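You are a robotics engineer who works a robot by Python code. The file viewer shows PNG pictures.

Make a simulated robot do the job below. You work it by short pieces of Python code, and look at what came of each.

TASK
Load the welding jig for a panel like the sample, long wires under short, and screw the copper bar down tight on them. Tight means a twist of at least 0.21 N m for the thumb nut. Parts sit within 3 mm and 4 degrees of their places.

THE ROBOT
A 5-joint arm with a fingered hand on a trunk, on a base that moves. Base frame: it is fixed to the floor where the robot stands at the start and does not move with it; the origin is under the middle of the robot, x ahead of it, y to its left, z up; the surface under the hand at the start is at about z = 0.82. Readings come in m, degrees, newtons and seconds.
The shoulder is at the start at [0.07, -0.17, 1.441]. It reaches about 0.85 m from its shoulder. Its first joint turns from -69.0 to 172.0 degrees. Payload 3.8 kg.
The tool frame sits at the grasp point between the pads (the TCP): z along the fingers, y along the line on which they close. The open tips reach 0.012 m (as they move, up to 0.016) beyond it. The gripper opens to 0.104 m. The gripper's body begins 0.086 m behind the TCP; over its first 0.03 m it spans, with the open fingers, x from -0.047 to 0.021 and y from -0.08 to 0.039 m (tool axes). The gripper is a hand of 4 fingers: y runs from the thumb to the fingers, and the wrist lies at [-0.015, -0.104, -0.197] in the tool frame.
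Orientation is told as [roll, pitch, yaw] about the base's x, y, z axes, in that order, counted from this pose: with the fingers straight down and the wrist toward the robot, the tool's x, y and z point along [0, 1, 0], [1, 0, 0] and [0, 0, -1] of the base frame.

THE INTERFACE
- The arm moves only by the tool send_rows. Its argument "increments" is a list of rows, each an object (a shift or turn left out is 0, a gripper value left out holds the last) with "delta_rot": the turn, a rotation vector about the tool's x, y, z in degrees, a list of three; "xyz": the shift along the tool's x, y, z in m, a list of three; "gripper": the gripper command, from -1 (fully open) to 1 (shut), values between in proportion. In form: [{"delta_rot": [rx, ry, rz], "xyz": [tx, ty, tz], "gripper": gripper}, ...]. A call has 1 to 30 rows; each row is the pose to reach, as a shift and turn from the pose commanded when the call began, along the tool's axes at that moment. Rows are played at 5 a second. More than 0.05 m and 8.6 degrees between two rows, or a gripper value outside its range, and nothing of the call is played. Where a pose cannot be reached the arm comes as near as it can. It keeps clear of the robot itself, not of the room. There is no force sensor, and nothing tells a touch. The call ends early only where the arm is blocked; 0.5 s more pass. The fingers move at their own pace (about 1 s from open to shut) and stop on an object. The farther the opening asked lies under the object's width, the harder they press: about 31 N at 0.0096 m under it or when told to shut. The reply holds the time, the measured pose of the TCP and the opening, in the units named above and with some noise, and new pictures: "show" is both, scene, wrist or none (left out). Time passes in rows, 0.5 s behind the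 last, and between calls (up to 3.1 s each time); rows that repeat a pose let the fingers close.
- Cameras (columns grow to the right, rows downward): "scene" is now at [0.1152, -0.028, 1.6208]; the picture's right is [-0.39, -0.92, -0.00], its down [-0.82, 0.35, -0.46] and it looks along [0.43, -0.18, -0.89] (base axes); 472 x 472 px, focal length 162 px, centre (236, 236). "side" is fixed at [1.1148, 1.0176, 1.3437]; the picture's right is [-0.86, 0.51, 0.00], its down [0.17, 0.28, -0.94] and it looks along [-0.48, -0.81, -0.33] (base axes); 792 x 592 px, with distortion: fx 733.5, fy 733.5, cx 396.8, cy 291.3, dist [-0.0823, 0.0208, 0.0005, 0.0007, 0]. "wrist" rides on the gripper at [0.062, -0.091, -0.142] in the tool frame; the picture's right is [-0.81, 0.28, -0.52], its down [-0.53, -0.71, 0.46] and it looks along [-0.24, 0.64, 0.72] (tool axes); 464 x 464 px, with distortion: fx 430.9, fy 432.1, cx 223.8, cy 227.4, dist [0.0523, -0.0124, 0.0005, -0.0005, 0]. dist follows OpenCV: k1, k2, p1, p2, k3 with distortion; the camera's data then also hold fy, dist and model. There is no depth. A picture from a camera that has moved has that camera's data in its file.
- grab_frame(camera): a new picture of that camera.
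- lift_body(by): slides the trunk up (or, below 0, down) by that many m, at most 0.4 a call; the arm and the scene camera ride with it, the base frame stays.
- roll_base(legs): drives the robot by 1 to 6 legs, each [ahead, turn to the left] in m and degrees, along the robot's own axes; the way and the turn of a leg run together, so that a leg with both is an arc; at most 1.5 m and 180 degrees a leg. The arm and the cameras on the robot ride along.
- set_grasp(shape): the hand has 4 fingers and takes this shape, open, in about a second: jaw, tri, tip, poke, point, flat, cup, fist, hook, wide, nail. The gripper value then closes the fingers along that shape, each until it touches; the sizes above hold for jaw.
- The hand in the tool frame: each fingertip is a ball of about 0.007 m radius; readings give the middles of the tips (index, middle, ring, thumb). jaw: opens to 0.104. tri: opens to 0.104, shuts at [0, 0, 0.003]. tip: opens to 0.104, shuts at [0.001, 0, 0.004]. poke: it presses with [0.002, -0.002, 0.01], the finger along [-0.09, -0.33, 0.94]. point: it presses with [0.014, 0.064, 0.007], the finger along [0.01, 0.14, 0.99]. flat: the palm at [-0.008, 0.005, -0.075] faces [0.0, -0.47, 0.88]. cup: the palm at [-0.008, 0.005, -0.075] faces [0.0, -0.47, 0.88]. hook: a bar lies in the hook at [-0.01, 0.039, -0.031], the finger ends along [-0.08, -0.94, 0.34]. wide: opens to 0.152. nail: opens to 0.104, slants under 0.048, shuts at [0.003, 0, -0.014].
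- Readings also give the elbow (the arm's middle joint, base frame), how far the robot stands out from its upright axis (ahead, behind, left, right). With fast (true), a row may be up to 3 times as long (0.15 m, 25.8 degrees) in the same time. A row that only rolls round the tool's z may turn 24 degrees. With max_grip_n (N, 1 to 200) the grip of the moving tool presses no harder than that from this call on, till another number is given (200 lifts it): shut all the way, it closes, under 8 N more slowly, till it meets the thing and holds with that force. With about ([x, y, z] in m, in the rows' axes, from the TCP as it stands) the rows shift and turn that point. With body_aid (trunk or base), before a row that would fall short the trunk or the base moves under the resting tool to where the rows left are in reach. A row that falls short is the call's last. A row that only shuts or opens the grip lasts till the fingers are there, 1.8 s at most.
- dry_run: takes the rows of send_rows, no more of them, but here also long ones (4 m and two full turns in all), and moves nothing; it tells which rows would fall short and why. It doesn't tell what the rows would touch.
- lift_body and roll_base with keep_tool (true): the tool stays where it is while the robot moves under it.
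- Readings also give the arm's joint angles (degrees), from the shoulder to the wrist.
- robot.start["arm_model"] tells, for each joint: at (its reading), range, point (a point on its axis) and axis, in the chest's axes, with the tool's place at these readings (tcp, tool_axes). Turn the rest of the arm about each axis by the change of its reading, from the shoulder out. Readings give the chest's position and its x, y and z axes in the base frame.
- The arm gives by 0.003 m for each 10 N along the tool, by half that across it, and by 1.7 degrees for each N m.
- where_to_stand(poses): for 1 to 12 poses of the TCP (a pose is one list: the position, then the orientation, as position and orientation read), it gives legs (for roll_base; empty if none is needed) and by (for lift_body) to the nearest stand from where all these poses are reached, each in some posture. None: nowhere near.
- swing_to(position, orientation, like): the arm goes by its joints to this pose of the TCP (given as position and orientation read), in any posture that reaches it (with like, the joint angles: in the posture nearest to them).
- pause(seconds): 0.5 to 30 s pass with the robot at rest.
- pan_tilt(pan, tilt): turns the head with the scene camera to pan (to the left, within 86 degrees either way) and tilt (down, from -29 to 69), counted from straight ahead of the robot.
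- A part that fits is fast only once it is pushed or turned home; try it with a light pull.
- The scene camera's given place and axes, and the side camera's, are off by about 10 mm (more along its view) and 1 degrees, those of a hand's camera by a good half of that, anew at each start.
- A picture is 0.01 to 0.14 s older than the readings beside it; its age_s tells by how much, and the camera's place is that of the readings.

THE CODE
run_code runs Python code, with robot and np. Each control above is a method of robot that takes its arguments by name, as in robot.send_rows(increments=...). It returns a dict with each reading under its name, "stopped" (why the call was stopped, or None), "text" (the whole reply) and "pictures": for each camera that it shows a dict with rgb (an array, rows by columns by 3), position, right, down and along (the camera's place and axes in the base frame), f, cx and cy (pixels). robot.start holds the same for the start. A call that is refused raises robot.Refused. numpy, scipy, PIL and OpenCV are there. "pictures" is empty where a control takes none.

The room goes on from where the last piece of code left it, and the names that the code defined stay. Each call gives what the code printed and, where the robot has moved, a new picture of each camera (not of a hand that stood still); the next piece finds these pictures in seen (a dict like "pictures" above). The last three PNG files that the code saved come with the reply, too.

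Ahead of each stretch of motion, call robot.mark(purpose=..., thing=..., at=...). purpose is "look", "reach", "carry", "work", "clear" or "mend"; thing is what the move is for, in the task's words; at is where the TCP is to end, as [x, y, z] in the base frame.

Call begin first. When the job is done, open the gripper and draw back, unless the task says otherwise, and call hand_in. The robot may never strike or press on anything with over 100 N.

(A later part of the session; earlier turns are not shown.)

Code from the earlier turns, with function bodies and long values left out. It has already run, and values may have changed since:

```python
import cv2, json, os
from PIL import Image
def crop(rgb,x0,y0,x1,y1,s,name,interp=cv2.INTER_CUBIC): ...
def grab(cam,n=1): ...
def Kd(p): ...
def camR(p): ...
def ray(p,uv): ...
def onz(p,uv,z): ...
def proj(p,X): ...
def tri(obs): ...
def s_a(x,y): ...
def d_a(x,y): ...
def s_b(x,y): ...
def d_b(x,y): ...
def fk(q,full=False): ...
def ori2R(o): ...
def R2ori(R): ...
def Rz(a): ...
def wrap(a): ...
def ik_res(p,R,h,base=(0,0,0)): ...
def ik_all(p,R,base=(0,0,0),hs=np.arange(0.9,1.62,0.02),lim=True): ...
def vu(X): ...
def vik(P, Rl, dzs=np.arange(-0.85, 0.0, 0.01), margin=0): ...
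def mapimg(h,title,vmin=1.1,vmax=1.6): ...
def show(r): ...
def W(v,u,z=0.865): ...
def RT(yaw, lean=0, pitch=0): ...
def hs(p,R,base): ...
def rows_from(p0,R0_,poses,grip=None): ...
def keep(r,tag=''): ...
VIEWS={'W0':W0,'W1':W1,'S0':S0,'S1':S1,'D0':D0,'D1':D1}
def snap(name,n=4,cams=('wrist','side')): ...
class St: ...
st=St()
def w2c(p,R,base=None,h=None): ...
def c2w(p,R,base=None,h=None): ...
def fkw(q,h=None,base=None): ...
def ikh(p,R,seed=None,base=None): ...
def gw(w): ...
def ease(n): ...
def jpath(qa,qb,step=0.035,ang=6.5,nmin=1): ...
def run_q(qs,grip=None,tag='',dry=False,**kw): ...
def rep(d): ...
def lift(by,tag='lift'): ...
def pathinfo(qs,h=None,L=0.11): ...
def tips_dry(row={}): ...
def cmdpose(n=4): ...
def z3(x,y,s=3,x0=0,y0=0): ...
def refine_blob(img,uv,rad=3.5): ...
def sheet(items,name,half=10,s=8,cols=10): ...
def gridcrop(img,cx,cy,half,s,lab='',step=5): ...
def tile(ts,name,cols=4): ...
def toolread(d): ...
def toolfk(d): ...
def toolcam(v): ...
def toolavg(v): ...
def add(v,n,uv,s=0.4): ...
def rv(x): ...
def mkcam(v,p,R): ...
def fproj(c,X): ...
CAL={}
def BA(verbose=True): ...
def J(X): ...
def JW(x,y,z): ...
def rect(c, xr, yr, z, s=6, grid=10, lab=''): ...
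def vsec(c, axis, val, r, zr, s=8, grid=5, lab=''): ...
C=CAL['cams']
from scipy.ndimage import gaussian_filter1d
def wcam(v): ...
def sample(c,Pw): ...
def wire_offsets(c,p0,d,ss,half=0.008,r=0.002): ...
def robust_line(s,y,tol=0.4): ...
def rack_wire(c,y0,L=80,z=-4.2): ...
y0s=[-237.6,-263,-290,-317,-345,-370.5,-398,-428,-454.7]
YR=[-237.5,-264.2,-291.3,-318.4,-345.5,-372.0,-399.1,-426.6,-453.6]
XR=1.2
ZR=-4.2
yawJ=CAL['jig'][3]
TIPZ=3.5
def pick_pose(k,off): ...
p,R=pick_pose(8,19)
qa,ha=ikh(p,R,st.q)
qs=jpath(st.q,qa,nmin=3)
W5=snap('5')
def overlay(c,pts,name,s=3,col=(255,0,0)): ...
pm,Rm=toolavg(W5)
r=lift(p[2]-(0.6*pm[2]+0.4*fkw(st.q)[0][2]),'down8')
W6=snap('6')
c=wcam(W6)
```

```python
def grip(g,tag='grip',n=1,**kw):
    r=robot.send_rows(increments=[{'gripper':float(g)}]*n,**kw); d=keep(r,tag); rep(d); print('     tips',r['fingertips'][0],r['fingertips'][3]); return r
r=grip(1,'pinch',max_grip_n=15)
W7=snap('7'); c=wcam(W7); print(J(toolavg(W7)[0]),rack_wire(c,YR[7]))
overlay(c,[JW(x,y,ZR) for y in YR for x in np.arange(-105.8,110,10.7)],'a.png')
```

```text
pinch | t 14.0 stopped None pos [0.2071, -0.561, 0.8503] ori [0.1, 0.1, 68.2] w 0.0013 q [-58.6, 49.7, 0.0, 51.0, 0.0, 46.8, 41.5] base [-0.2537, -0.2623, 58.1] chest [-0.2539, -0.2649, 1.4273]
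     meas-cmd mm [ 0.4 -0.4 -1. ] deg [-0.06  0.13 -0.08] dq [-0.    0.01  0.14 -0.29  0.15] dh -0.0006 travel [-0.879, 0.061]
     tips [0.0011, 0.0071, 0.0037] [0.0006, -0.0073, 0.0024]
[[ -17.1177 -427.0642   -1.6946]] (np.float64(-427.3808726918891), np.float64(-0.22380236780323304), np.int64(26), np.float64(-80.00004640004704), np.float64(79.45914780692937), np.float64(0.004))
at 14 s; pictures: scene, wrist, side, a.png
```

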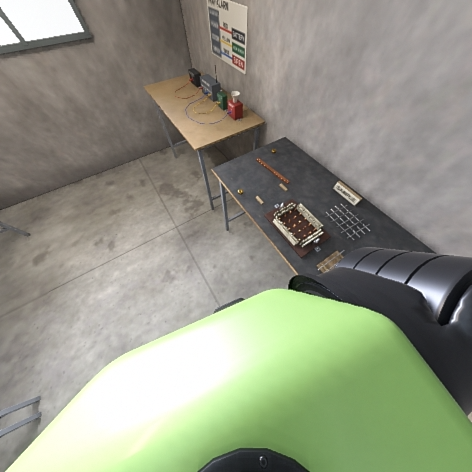

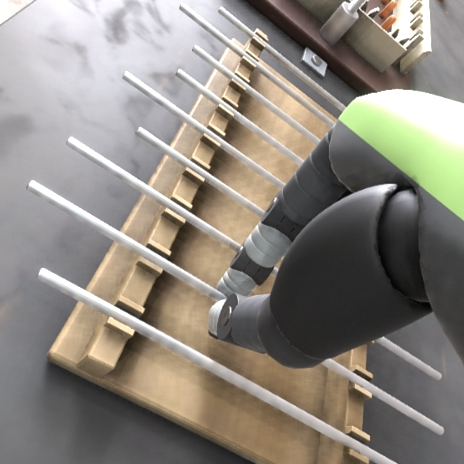

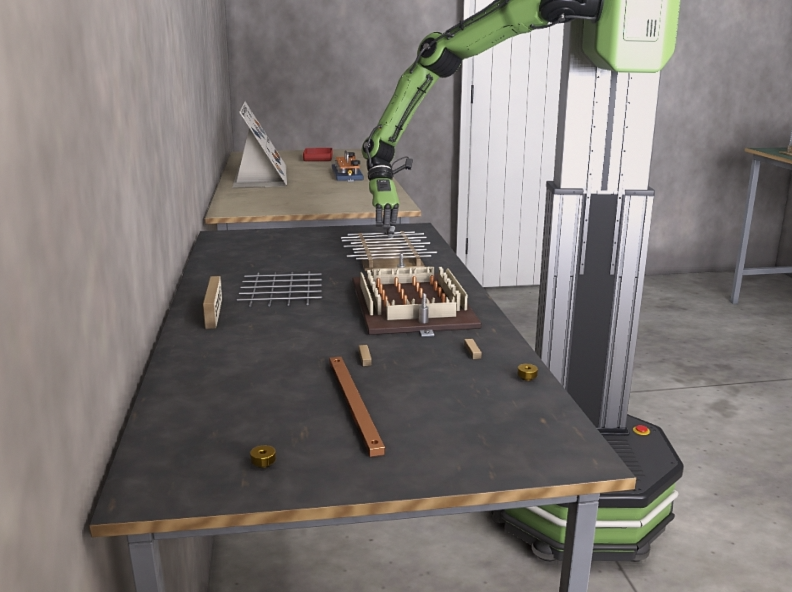

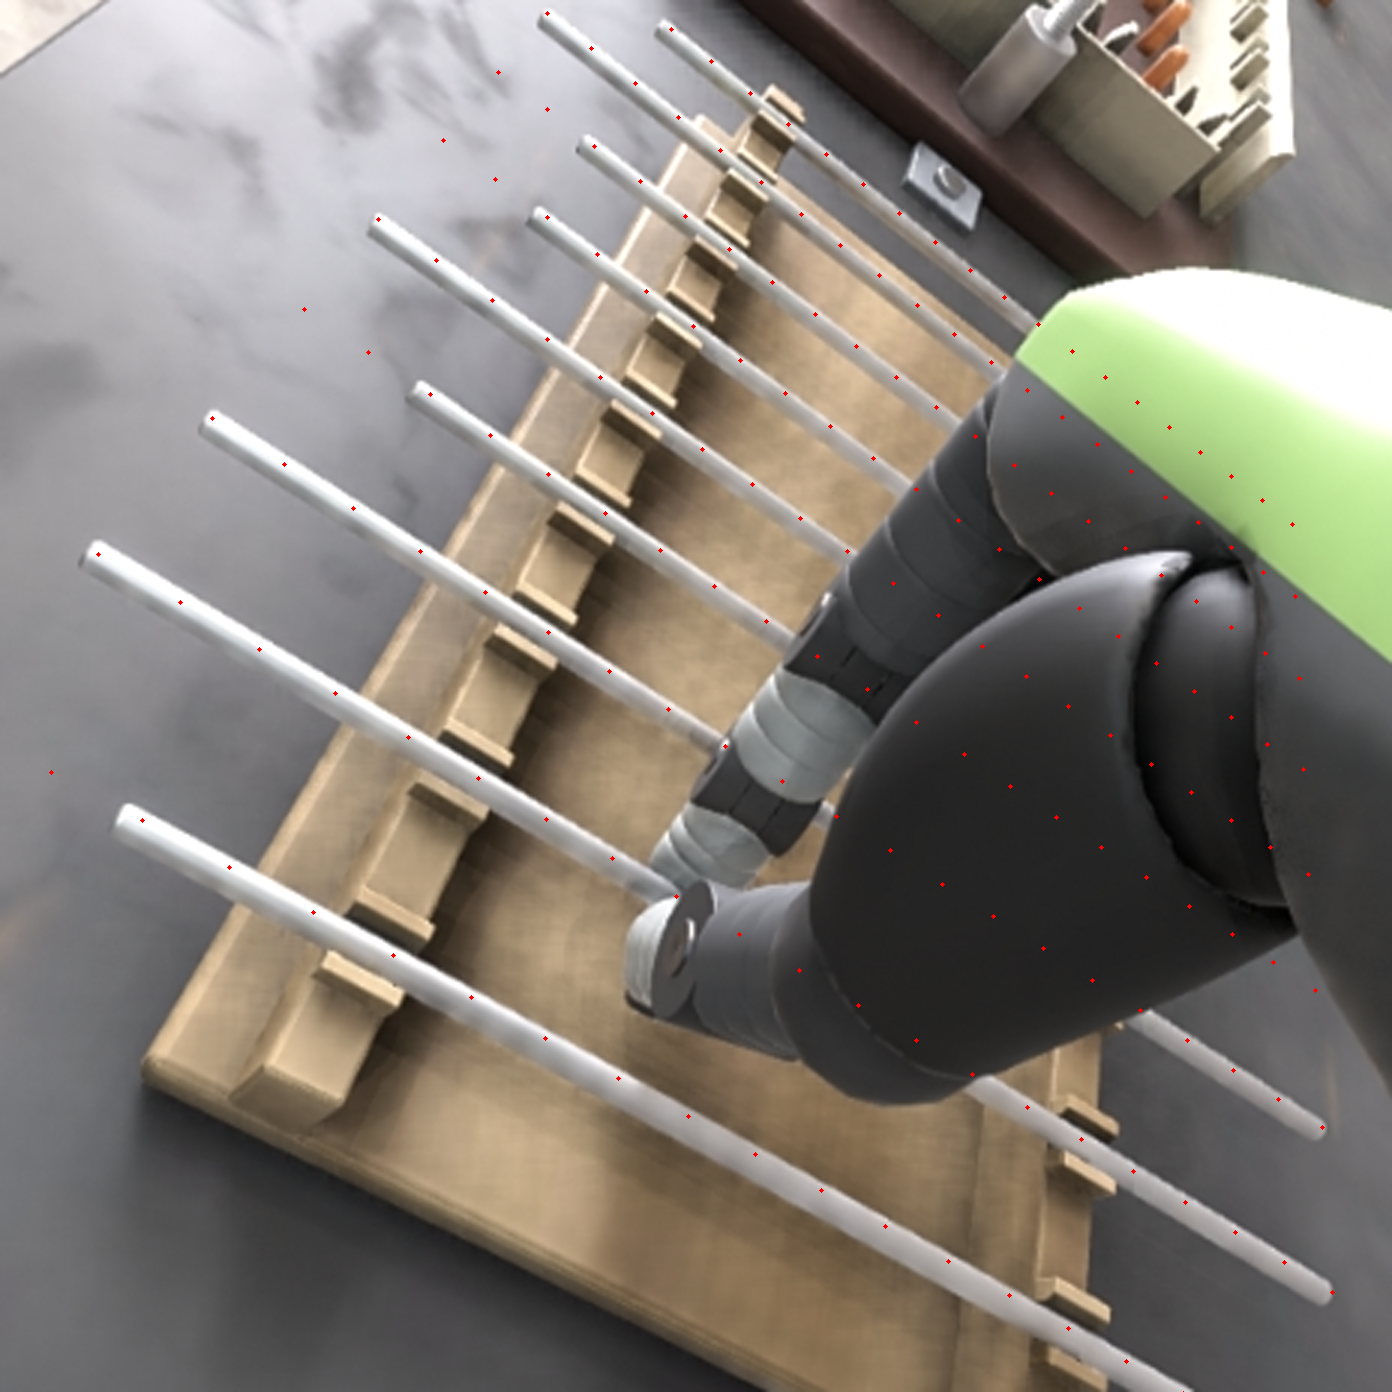

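```python
robot.mark(purpose='carry',thing='long wire',at=JW(19,19,10).tolist())
r=lift(1.4855-st.h,'lift8'); print(r['fingertips'])
W8=snap('8')
ct=mkcam(W8,CAL['mp'],CAL['mR'])
overlay(ct,[[x*1e-3,0,0.003] for x in np.arange(-126,89,10.7)],'a.png')
crop(VIEWS['D8']['rgb'],330,190,460,270,8,'b.png',cv2.INTER_LANCZOS4);
q,h=ikh(JW(19,19,10),RT(yawJ)); print(pathinfo(jpath(st.q,q)))
```

```text
lift8 | t 15.3 stopped None pos [0.2078, -0.5618, 0.9078] ori [0.3, 0.1, 68.3] w 0.0013 q [-58.9, 50.0, 0.0, 51.0, 0.0, 47.2, 41.7] base [-0.2537, -0.2623, 58.1] chest [-0.2545, -0.2642, 1.4825]
     meas-cmd mm [ 1.1 -1.2 -1.2] deg [0.02 0.32 0.02] dq [-0.3   0.31  0.14  0.11  0.35] dh -0.003 travel [-0.937, 0.003]
[[0.0022, 0.0015, 0.0011], [-0.0084, -0.0022, -0.0591], [-0.0254, -0.0039, -0.0652], [-0.0023, -0.0015, 0.0017]]
[[  0.4065  -0.428    0.8995   0.8978   0.9013  -0.9245   0.2073  65.889 ]
 [  0.4124  -0.4101   0.8891   0.8852   0.8929  -1.9876   0.3617  62.8949]
 [  0.4191  -0.3887   0.8783   0.8723   0.8843  -3.1292   0.4131  59.2884]
 [  0.4264  -0.3639   0.8681   0.8599   0.8763  -4.272    0.319   55.0843]
 [  0.434   -0.336    0.8593   0.8491   0.8695  -5.3267   0.0544  50.3206]
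 [  0.4415  -0.3056   0.8527   0.8409   0.8646  -6.2015  -0.3789  45.0579]
 [  0.4485  -0.2734   0.8492   0.8361   0.8622  -6.8147  -0.948   39.3772]
 [  0.4545  -0.2402   0.849    0.8354   0.8626  -7.1079  -1.5915  33.3759]
 [  0.4592  -0.2068   0.8526   0.8391   0.8661  -7.0573  -2.2278  27.165 ]
 [  0.4623  -0.1741   0.8598   0.847    0.8726  -6.6783  -2.7706  20.8652]
 [  0.4638  -0.143    0.8704   0.8588   0.8819  -6.024   -3.1445  14.6036]
 [  0.4634  -0.1141   0.8838   0.8739   0.8937  -5.1744  -3.2995   8.5082]
 [  0.4615  -0.088    0.8993   0.8912   0.9074  -4.2225  -3.2185   2.7008]
 [  0.4582  -0.065    0.9162   0.91     0.9224  -3.2578  -2.9179  -2.7103]
 [  0.4539  -0.0452   0.9335   0.929    0.9381  -2.3535  -2.4411  -7.637 ]
 [  0.4491  -0.0287   0.9506   0.9476   0.9535  -1.5597  -1.848  -12.0139]
 [  0.444   -0.0152   0.9665   0.9647   0.9682  -0.902   -1.2043 -15.7986]
 [  0.4391  -0.0046   0.9807   0.9799   0.9814  -0.3854  -0.5712 -18.9698]
 [  0.4347   0.0036   0.9927   0.9927   0.9927   0.       0.     -21.5236]]
at 15 s; pictures: scene, wrist, side, a.png, b.png
```

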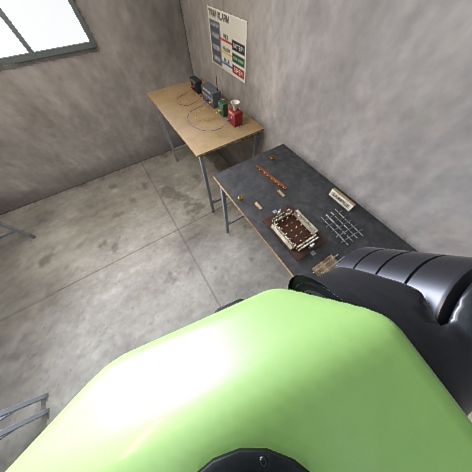

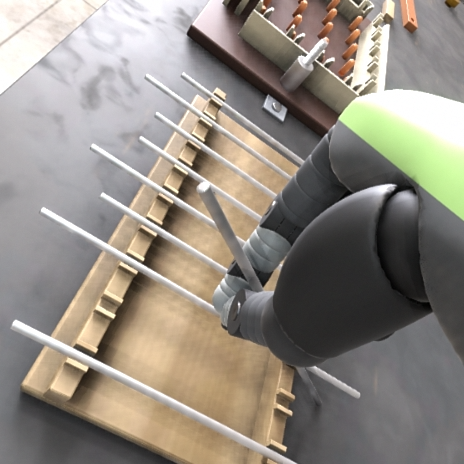

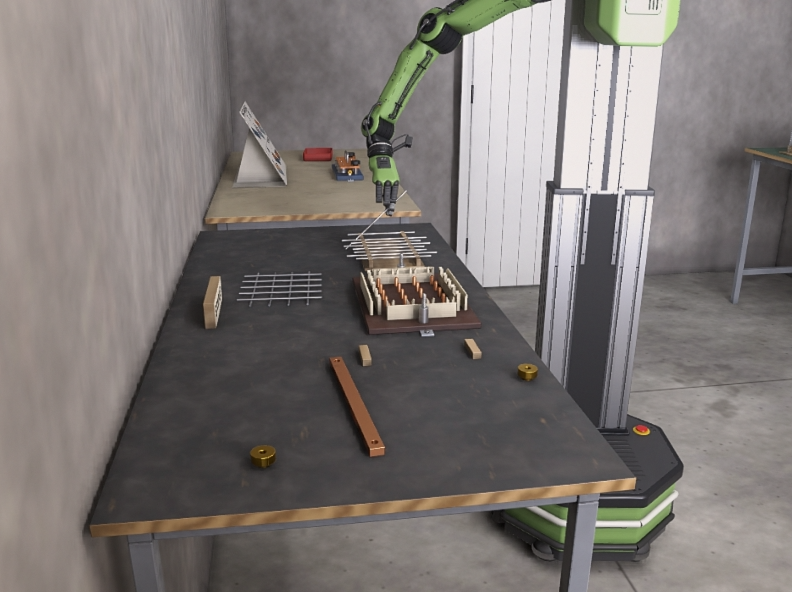

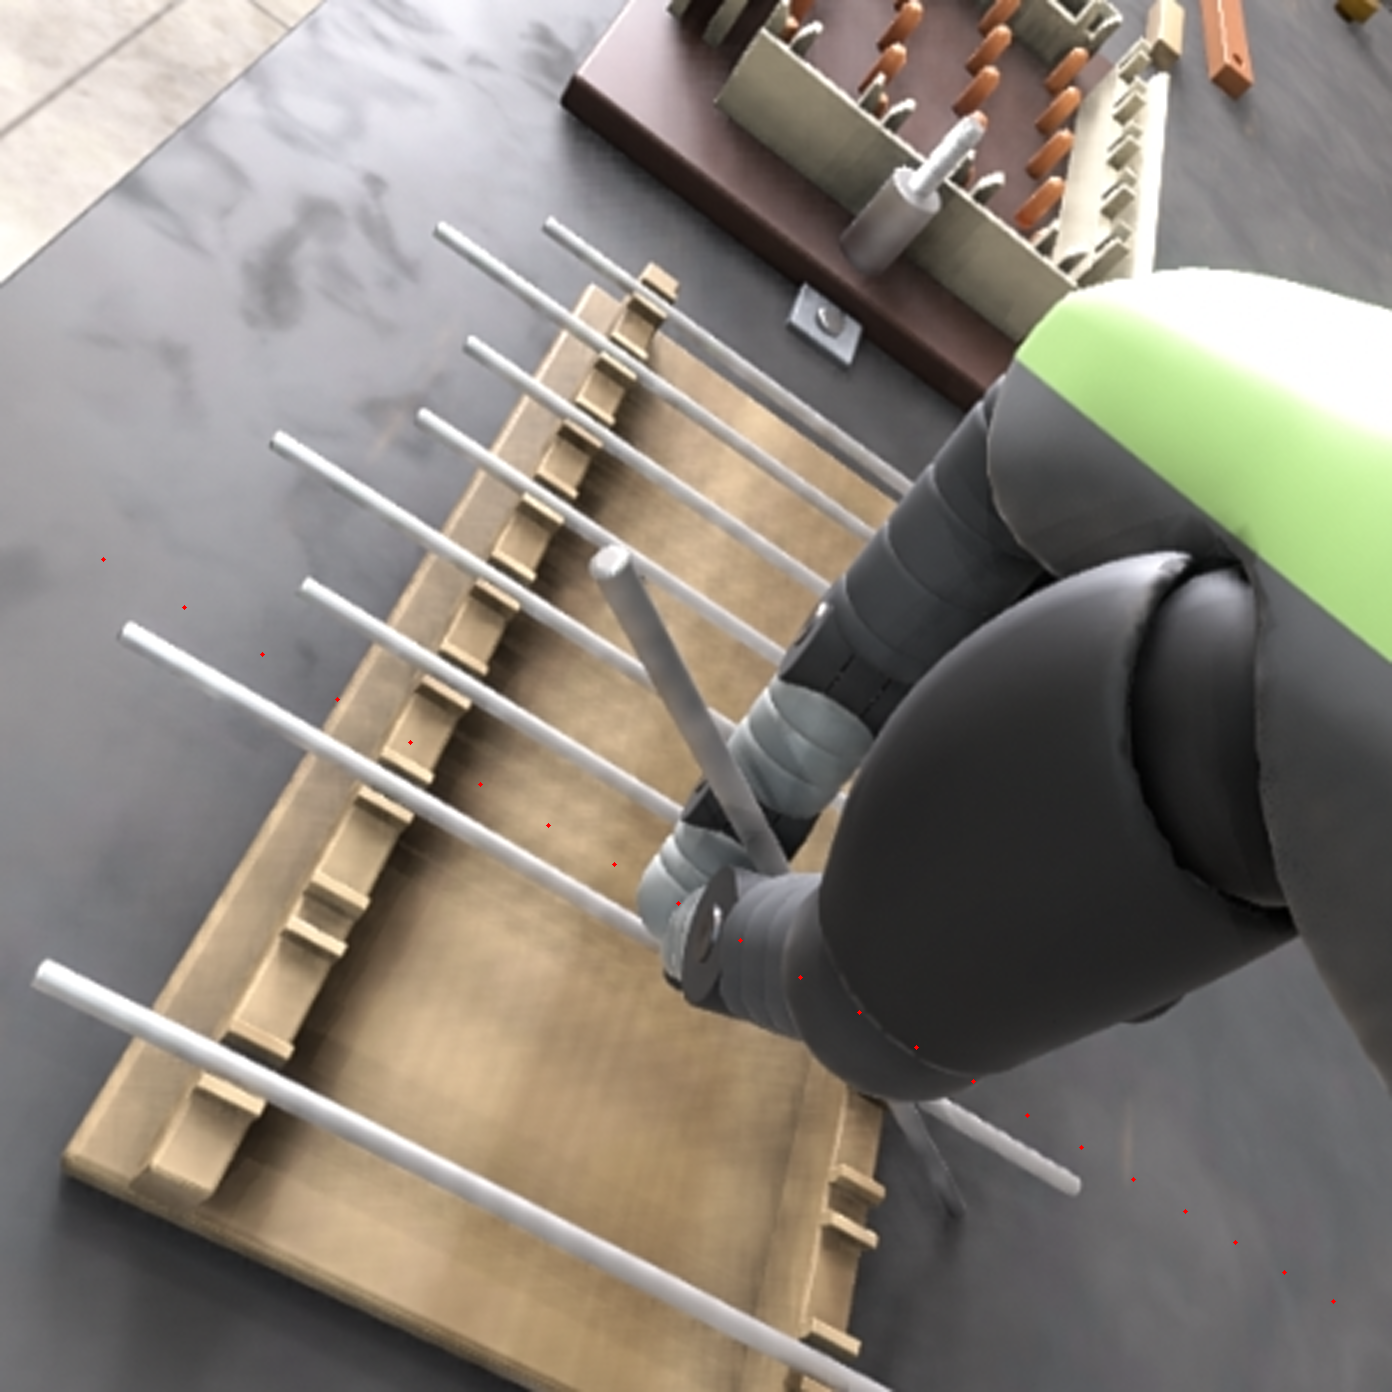

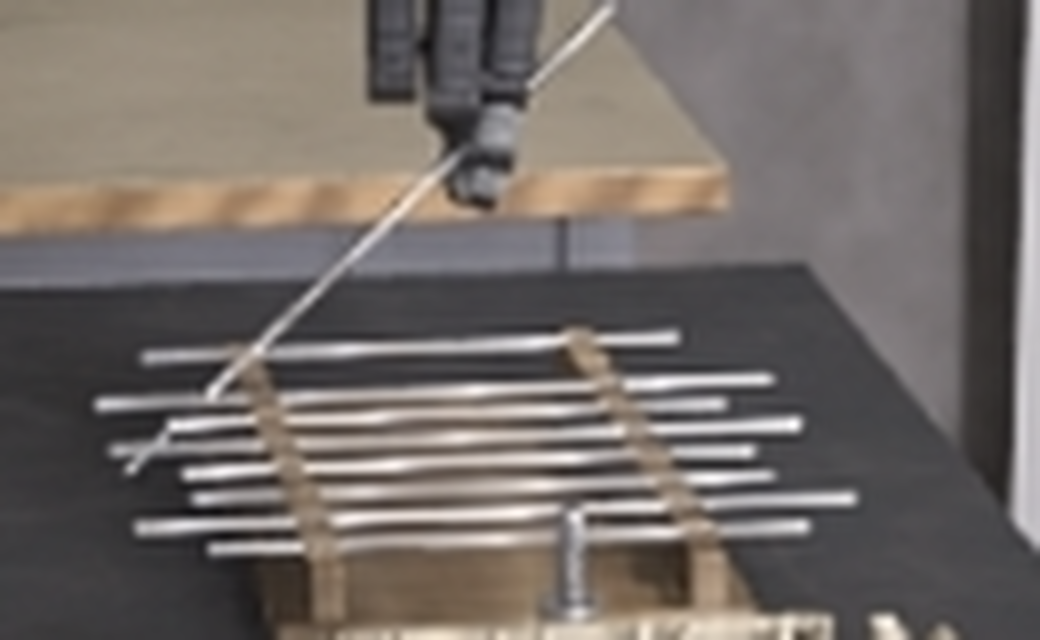

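```python
def dcam(v): c=dict(CAL['cams']['D0']); c['rgb']=v['rgb']; return c
c=wcam(W8); d=dcam(VIEWS['D8'])
tile([gridcrop(d['rgb'],405,192,10,20),gridcrop(d['rgb'],347,247,10,20),gridcrop(c['rgb'],203,187,10,20),gridcrop(c['rgb'],318,402,10,20)],'a.png')
A,e=tri([(c,z3(611,562)),(d,(406.3,190.3))]); print(J(A),e)
B_,e=tri([(c,z3(958,1213)),(d,z3(128,470,8,330,190))]); print(J(B_),e,np.linalg.norm(A-B_))
print(J(toolavg(W8)[0]))
```

```text
[[ -60.2308 -434.8014  110.1315]] [array([-1.8179, -1.4732]), array([-0.26  , -0.0142])]
[[  98.1582 -406.1176  -27.9568]] [array([-0.9146, -0.4752]), array([-0.2053, -0.1322])] 0.21208073067772348
[[ -16.2579 -427.2083   56.1502]]
at 15 s; pictures: a.png
```

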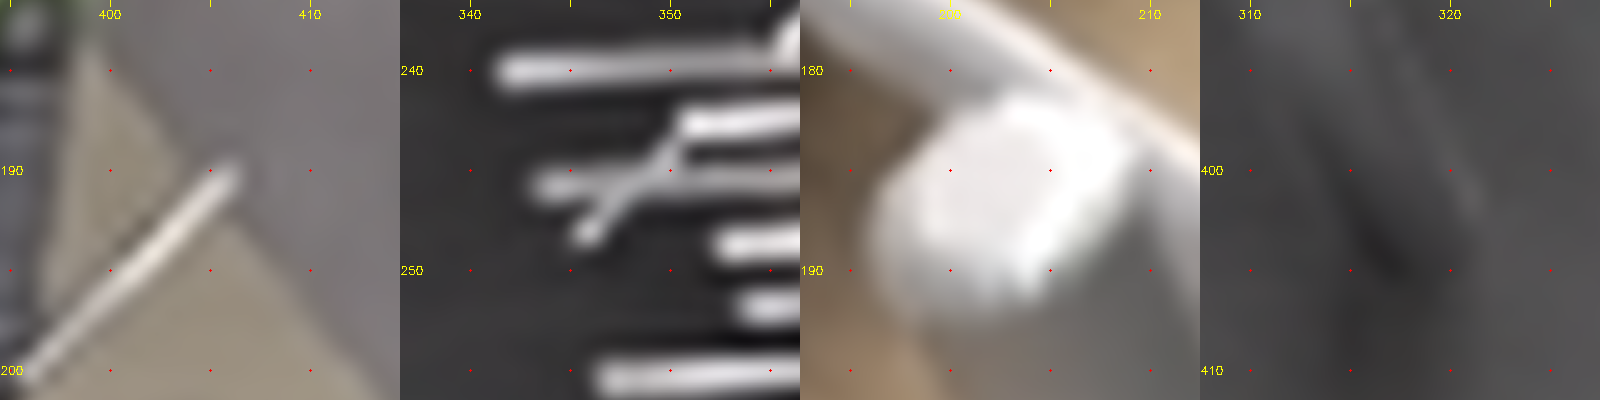

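```python
robot.mark(purpose='mend',thing='long wire',at=JW(-17,-427,-4).tolist())
r=lift(-0.030,'back1'); W9=snap('9')
crop(W9['rgb'],0,0,464,464,2.5,'a.png'); crop(VIEWS['D9']['rgb'],330,190,460,270,8,'b.png',cv2.INTER_LANCZOS4); print(r['fingertips'])
```

```text
back1 | t 16.3 stopped None pos [0.206, -0.5601, 0.8785] ori [0.1, 0.0, 68.2] w 0.0013 q [-58.7, 49.8, 0.0, 51.0, 0.0, 47.0, 41.5] base [-0.2537, -0.2623, 58.1] chest [-0.2557, -0.2643, 1.4544]
     meas-cmd mm [-0.7  0.5 -0.5] deg [ 0.04  0.09 -0.08] dq [-0.1   0.11  0.14 -0.09  0.15] dh -0.0011 travel [-0.907, 0.033]
[[0.0022, 0.0015, 0.0011], [-0.0084, -0.0022, -0.0591], [-0.0254, -0.0039, -0.0652], [-0.0023, -0.0015, 0.0017]]
at 16 s; pictures: scene, wrist, side, a.png, b.png
```

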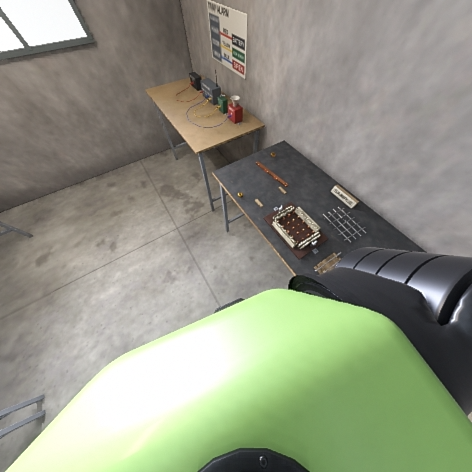

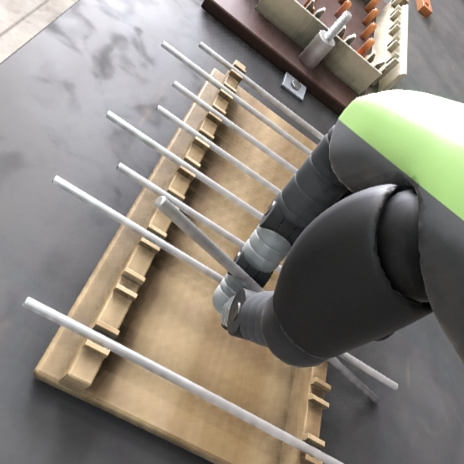

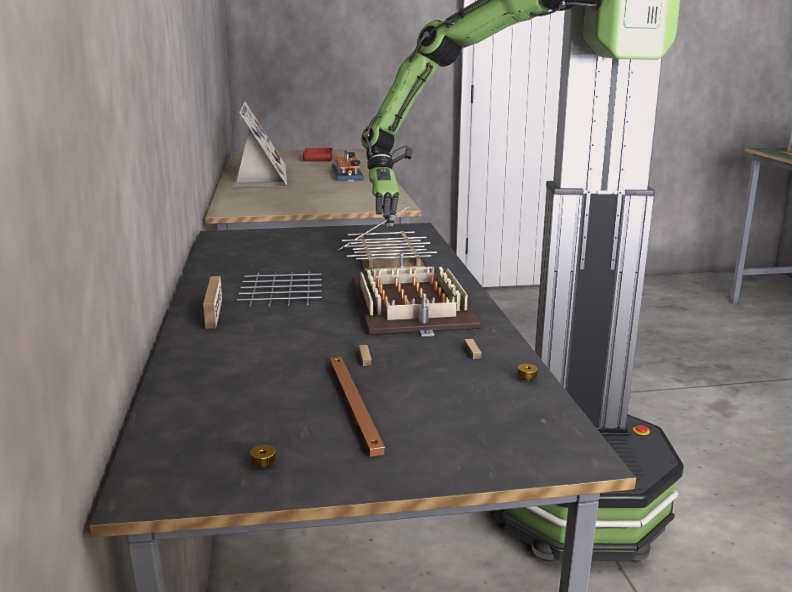

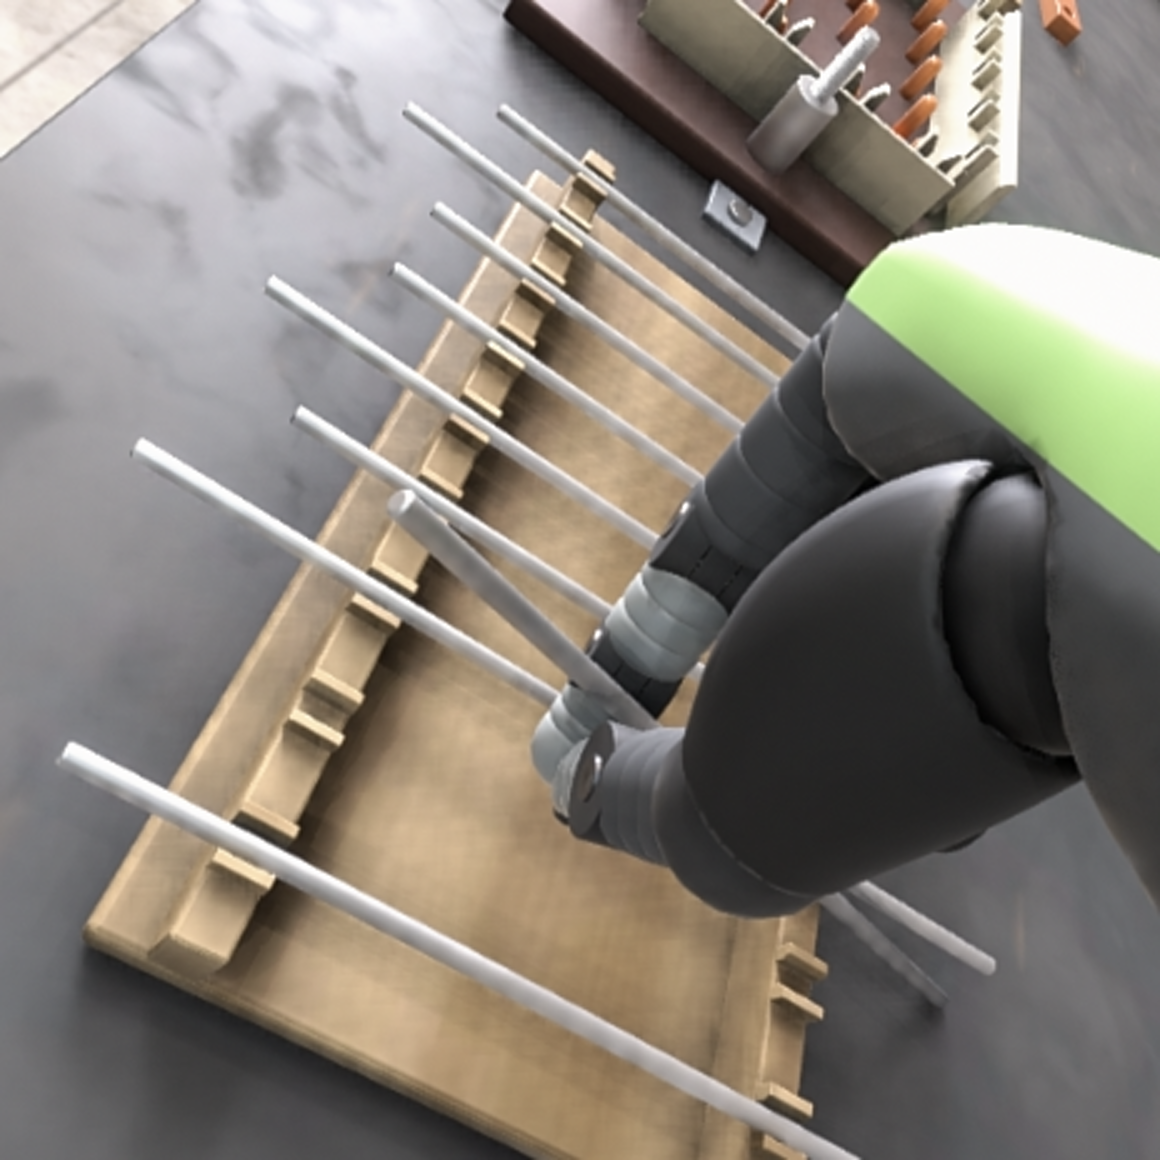

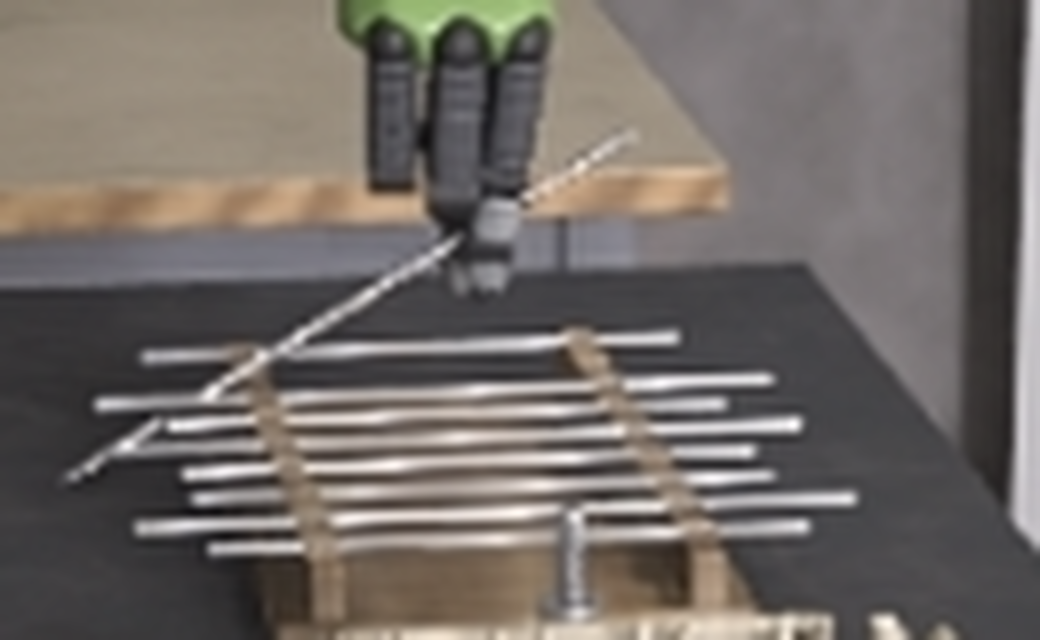

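```python
c=wcam(W9); d=dcam(VIEWS['D9'])
A,e=tri([(c,z3(401,504,2.5)),(d,z3(636,131,8,330,190))]); print(J(A),e)
B_,e=tri([(c,z3(942,1004,2.5)),(d,z3(66,481,8,330,190))]); print(J(B_),e,np.linalg.norm(A-B_))
print(J(toolavg(W9)[0])); a,b=J(A)[0],J(B_)[0]
for x in(108,60,50,-17): print(x,a+(b-a)*(x-a[0])/(b[0]-a[0]))
```

```text
[[ -69.0428 -437.9905   68.766 ]] [array([0.0388, 0.033 ]), array([ 0.0058, -0.    ])]
[[ 117.895  -399.5971  -29.1449]] [array([-0.3535, -0.1612]), array([-0.066 , -0.0534])] 0.21449082154328883
[[ -18.1708 -427.2982   26.9667]]
108 [ 108.     -401.6294  -23.9623]
60 [  60.     -411.4877    1.1783]
50 [  50.     -413.5415    6.4159]
-17 [ -17.     -427.302    41.5079]
at 16 s; pictures: none, as the robot has not moved
```

```python
def moveto(p,R,tag='',grip=None,nmin=3,step=0.035,**kw):
    qa,ha=ikh(p,R,st.q); qs=jpath(st.q,qa,step=step,nmin=nmin); r=run_q(qs,grip=grip,tag=tag,**kw); return ha
ha=moveto(JW(-37,-425.6,-4),RT(yawJ+90-0.2),'pull',nmin=5); print(ha,st.h)
r=lift(ha-st.h,'back2'); W10=snap('10')
c=wcam(W10); Image.fromarray(rect(c,(-125,145),(-470,-370),-4.2,s=4)).save('a.png'); crop(VIEWS['D10']['rgb'],330,190,460,270,8,'b.png',cv2.INTER_LANCZOS4); print(J(toolavg(W10)[0]))
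```

```text
pull | t 17.7 stopped None pos [0.1898, -0.5534, 0.8679] ori [0.1, 0.2, 68.1] w 0.0013 q [-59.0, 47.9, 0.0, 53.7, 0.0, 44.4, 39.6] base [-0.2537, -0.2623, 58.1] chest [-0.255, -0.2636, 1.455]
     meas-cmd mm [ 0.6 -0.8 -0.6] deg [-0.15  0.17 -0.18] dq [-0.06  0.04 -0.02 -0.05  0.1 ] dh -0.0005 travel [-0.907, 0.033]
1.4345010865691743 1.4555
back2 | t 18.7 stopped None pos [0.1887, -0.5535, 0.8473] ori [-0.1, 0.0, 68.1] w 0.0013 q [-58.8, 47.7, 0.0, 53.6, 0.0, 44.3, 39.4] base [-0.2537, -0.2623, 58.1] chest [-0.2538, -0.2649, 1.4345]
     meas-cmd mm [-0.5 -0.9 -0.2] deg [-0.04 -0.09 -0.18] dq [ 0.14 -0.16 -0.12 -0.15 -0.1 ] dh -0.0 travel [-0.886, 0.054]
[[ -36.4714 -426.7826   -4.4673]]
at 19 s; pictures: scene, wrist, side, a.png, b.png
```

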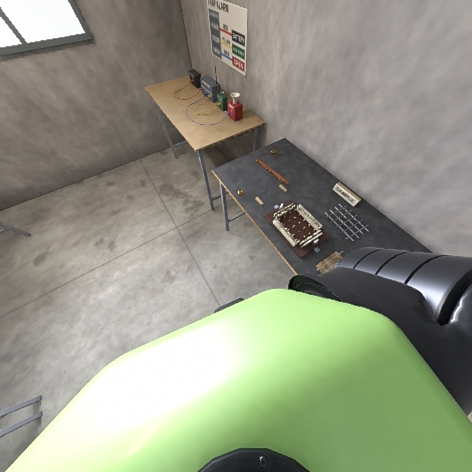

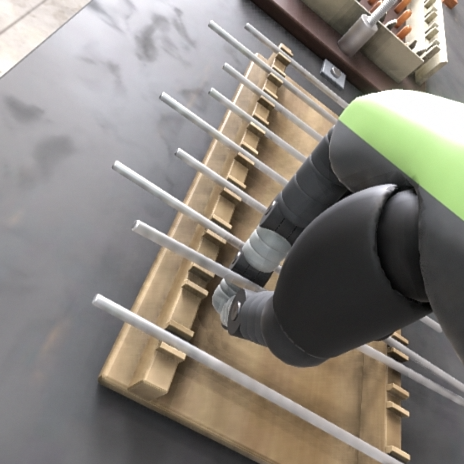

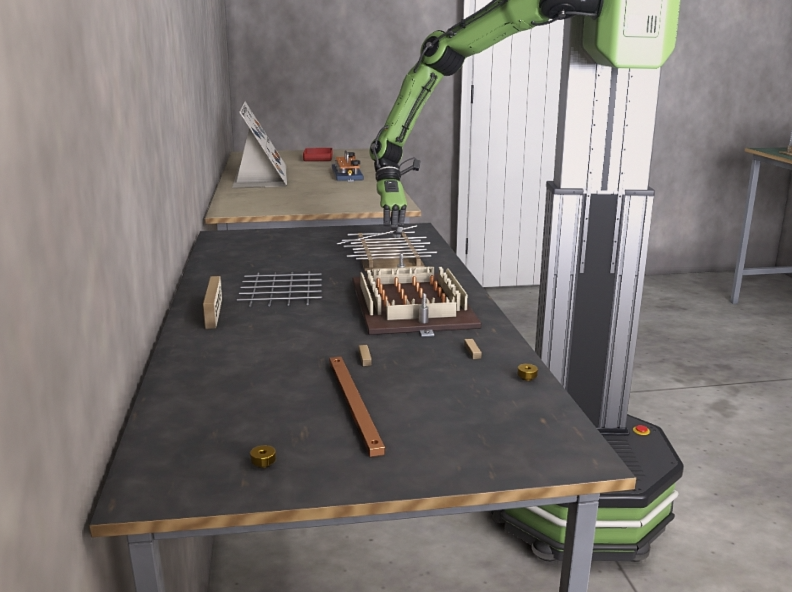

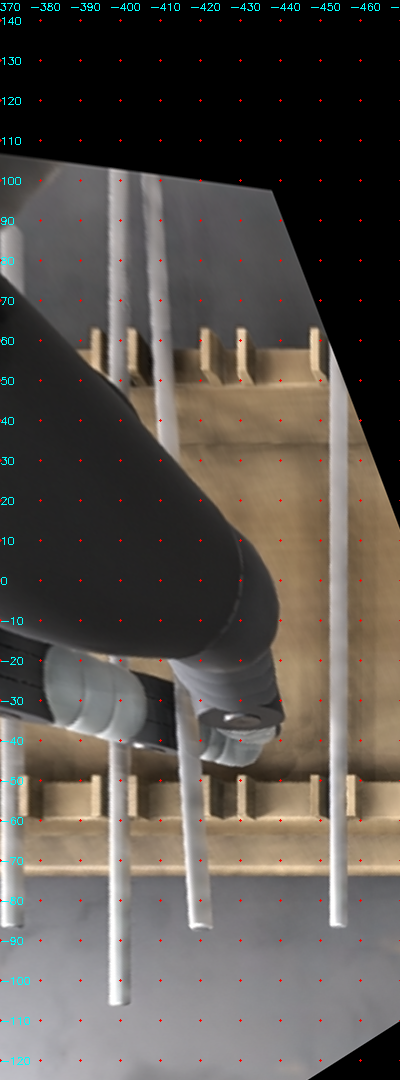

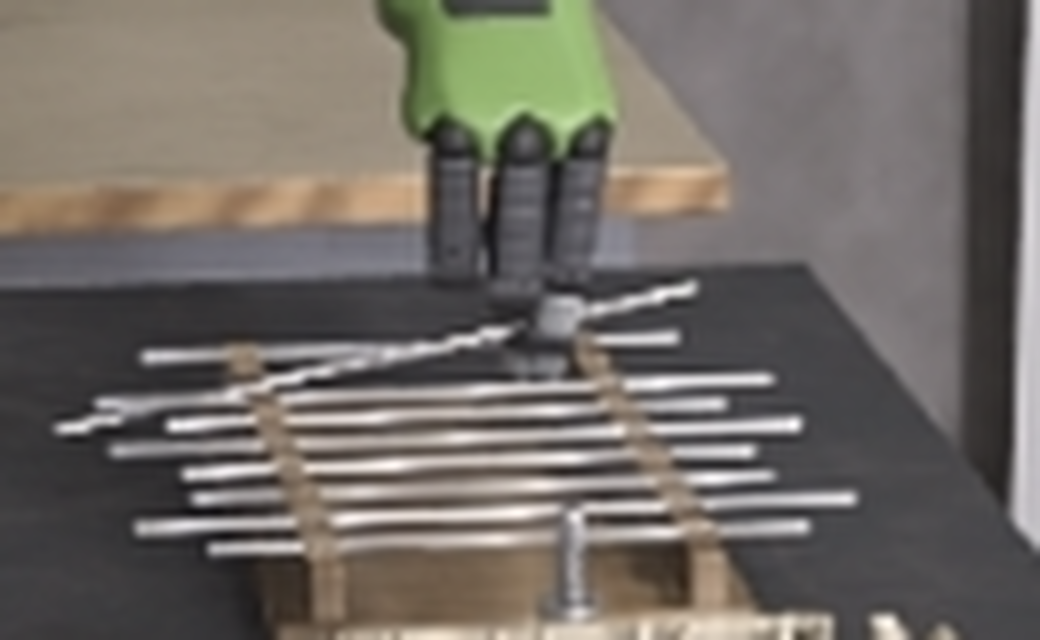

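```python
c=wcam(W10); d=dcam(VIEWS['D10'])
A,e=tri([(c,(135.5,226.0)),(d,z3(696,287,8,330,190))]); a=J(A)[0]; print(a,e)
b=np.array([60,-410.8,-4.0])
for x in(-55,-37,0,15): print(x,a+(b-a)*(x-a[0])/(b[0]-a[0]))
tile([gridcrop(c['rgb'],137,227,10,20)],'a.png')
for yw in(0,5,8,11):
    for ln in(0,-8):
        try: print(yw,ln,ikh(JW(15,-418,0),RT(yawJ+90+yw,ln),st.q))
        except Exception as e: print(e)
```

```text
[ -88.6057 -435.7099   17.4901] [array([-0.5669, -0.4801]), array([-0.0936,  0.0011])]
-55 [ -55.     -430.0768   12.6303]
-37 [ -37.     -427.0595   10.0273]
0 [   0.     -420.8574    4.6767]
15 [  15.     -418.3431    2.5075]
0 0 (array([-58.0601,  53.3974,  47.4488,  50.2488,  44.9226]), np.float64(1.4083098599940416))
0 -8 (array([-51.6328,  49.8666,  35.7574,  63.7506,  42.1845]), np.float64(1.401114368139314))
5 0 (array([-60.3518,  55.439 ,  48.4942,  52.619 ,  42.6378]), np.float64(1.3959061555155403))
5 -8 (array([-54.5166,  52.1564,  37.701 ,  65.9561,  40.4404]), np.float64(1.385494085985163))
8 0 (array([-61.692 ,  56.6629,  49.0415,  54.0263,  41.2054]), np.float64(1.3887039804136745))
8 -8 (array([-56.1722,  53.5331,  38.6895,  67.3276,  39.3116]), np.float64(1.3763414384466832))
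11 0 (array([-63.012 ,  57.8861,  49.5396,  55.4135,  39.7271]), np.float64(1.3816902824464483))
11 -8 (array([-57.7836,  54.9103,  39.5682,  68.7178,  38.1202]), np.float64(1.3673776221461833))
at 19 s; pictures: a.png
```

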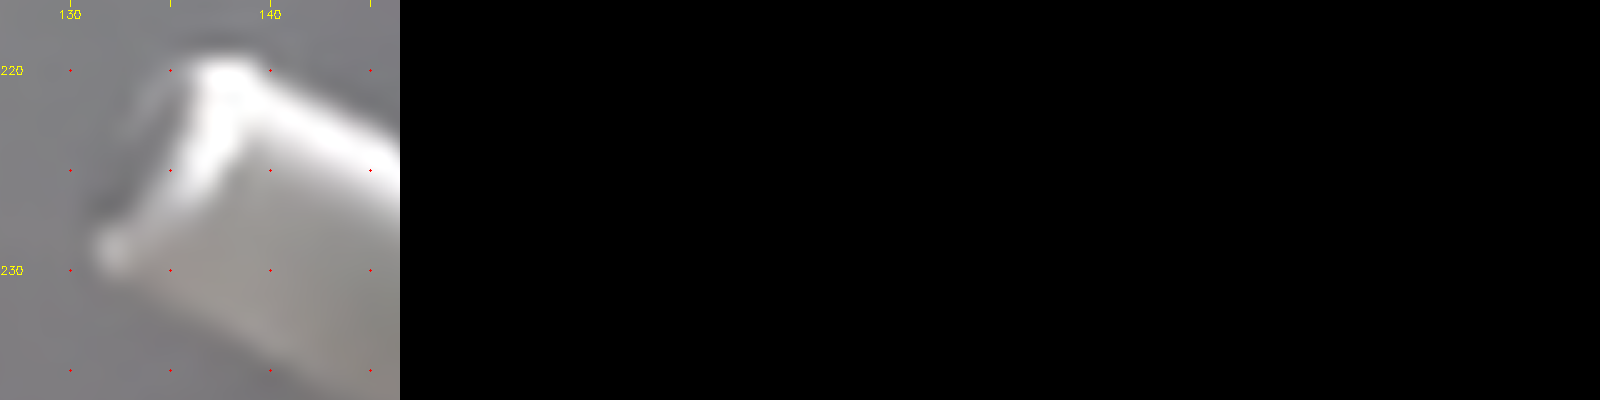

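```python
ha=moveto(JW(-37,-429.8,-4),RT(yawJ+90-0.2),'shift',nmin=2); print(ha,st.h)
r=grip(gw(0.009),'open'); W11=snap('11')
c=wcam(W11); Image.fromarray(rect(c,(-125,145),(-470,-370),-4.2,s=4)).save('a.png'); crop(VIEWS['D11']['rgb'],330,190,460,270,8,'b.png',cv2.INTER_LANCZOS4); print(J(toolavg(W11)[0]))
```

```text
shift | t 19.5 stopped None pos [0.1893, -0.5577, 0.848] ori [-0.1, 0.0, 68.1] w 0.0013 q [-58.9, 47.5, 0.0, 52.9, 0.0, 45.0, 39.3] base [-0.2537, -0.2623, 58.1] chest [-0.2534, -0.2651, 1.4345]
     meas-cmd mm [ 1.7 -1.2 -0.1] deg [-0.04 -0.09 -0.18] dq [ 0.08 -0.17 -0.11 -0.2  -0.01] dh -0.0 travel [-0.886, 0.054]
1.4339025087140365 1.4345010865691743
open | t 20.6 stopped None pos [0.1878, -0.5572, 0.8479] ori [-0.1, 0.0, 68.1] w 0.0075 q [-58.8, 47.5, 0.0, 52.9, 0.0, 45.0, 39.3] base [-0.2537, -0.2623, 58.1] chest [-0.2535, -0.2648, 1.4345]
     meas-cmd mm [ 0.2 -0.7 -0.2] deg [-0.04 -0.09 -0.18] dq [ 0.18 -0.17 -0.11 -0.2  -0.01] dh -0.0 travel [-0.886, 0.054]
     tips [0.0011, 0.0123, 0.0042] [-0.0005, -0.0113, 0.0027]
[[ -36.5038 -430.6492   -3.8493]]
at 21 s; pictures: scene, wrist, side, a.png, b.png
```

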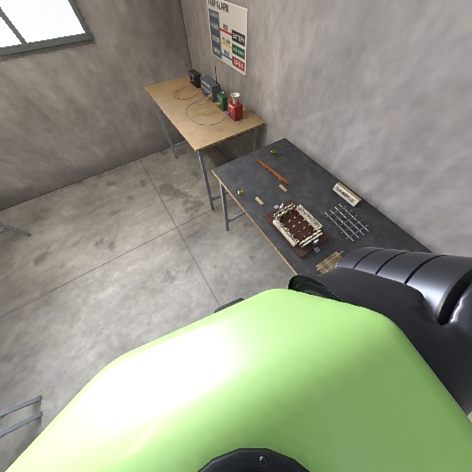

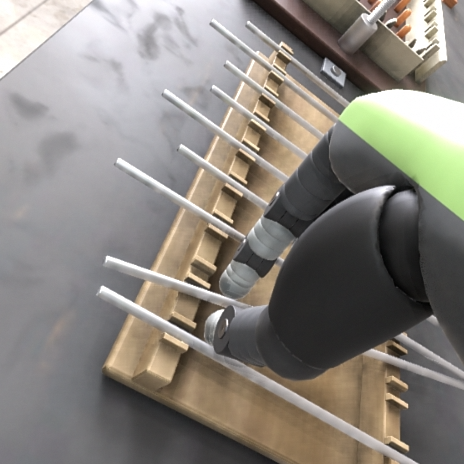

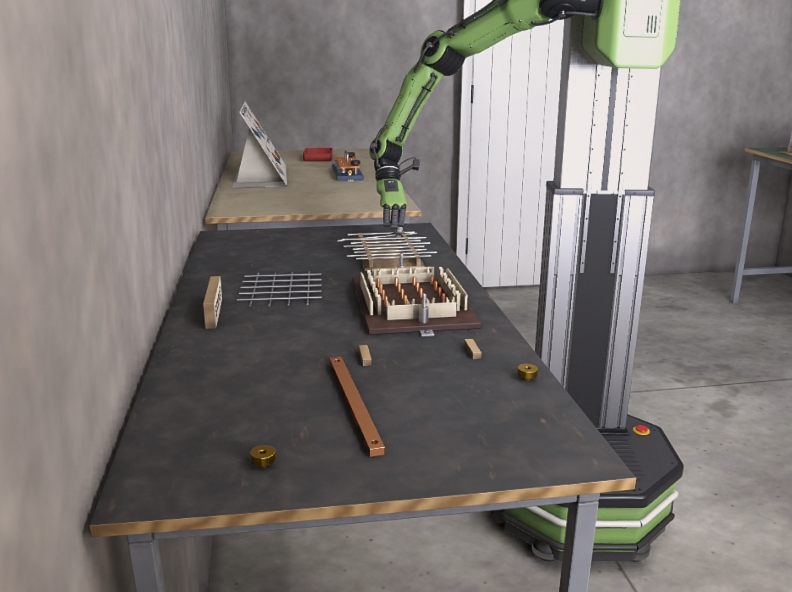

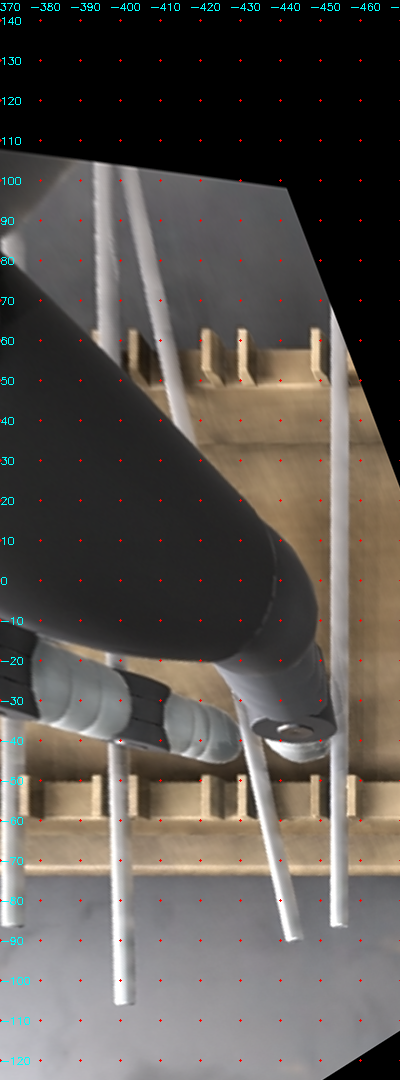

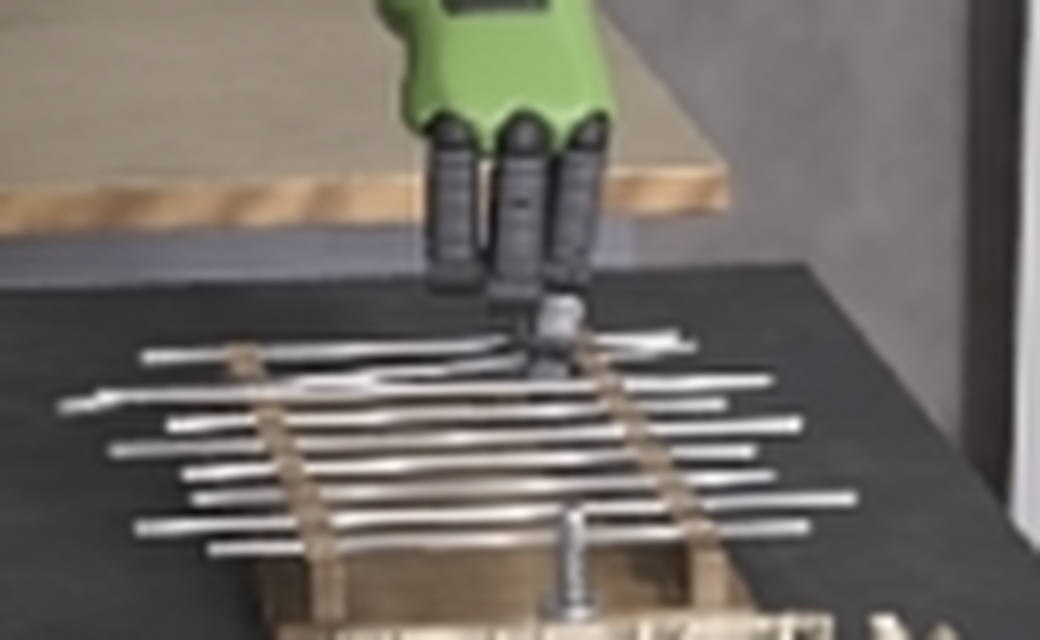

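```python
def onx(c,uv,x):
    v=ray(c,uv)[0]; return (c['position']+v*(x-c['position'][0])/v[0])*1000
for n,pp in (('W5',[z3(738,713),z3(836,577),z3(657,1017)]),('W7',[z3(718,760),z3(812,617),z3(678,945)]),('W11',[(244,245),(275,198),(223,329)]),('W3',[z3(730,727),z3(824,582),z3(665,995)])):
    print(n,[np.round(onx(ct,u,x),1) for u,x in zip(pp,(0.009,0.012,0.009))])
crop(W11['rgb'],180,150,340,400,5,'a.png',cv2.INTER_LANCZOS4); crop(W7['rgb'],180,150,340,400,5,'b.png',cv2.INTER_LANCZOS4);
```

```text
W5 [array([  9. ,  22. , -12.1]), array([ 12. ,  29.4, -36.1]), array([  9. , -27.3, -17.3])]
W7 [array([  9. ,  14.2, -10.5]), array([ 12. ,  24.4, -32.6]), array([  9. , -17.7, -16.8])]
W11 [array([  9. ,  17.2, -12.9]), array([ 12. ,  27. , -34.7]), array([  9. , -23.9, -18.3])]
W3 [array([  9. ,  20. , -10.9]), array([ 12. ,  30.8, -33.1]), array([  9. , -24.6, -17.6])]
at 21 s; pictures: a.png, b.png
```

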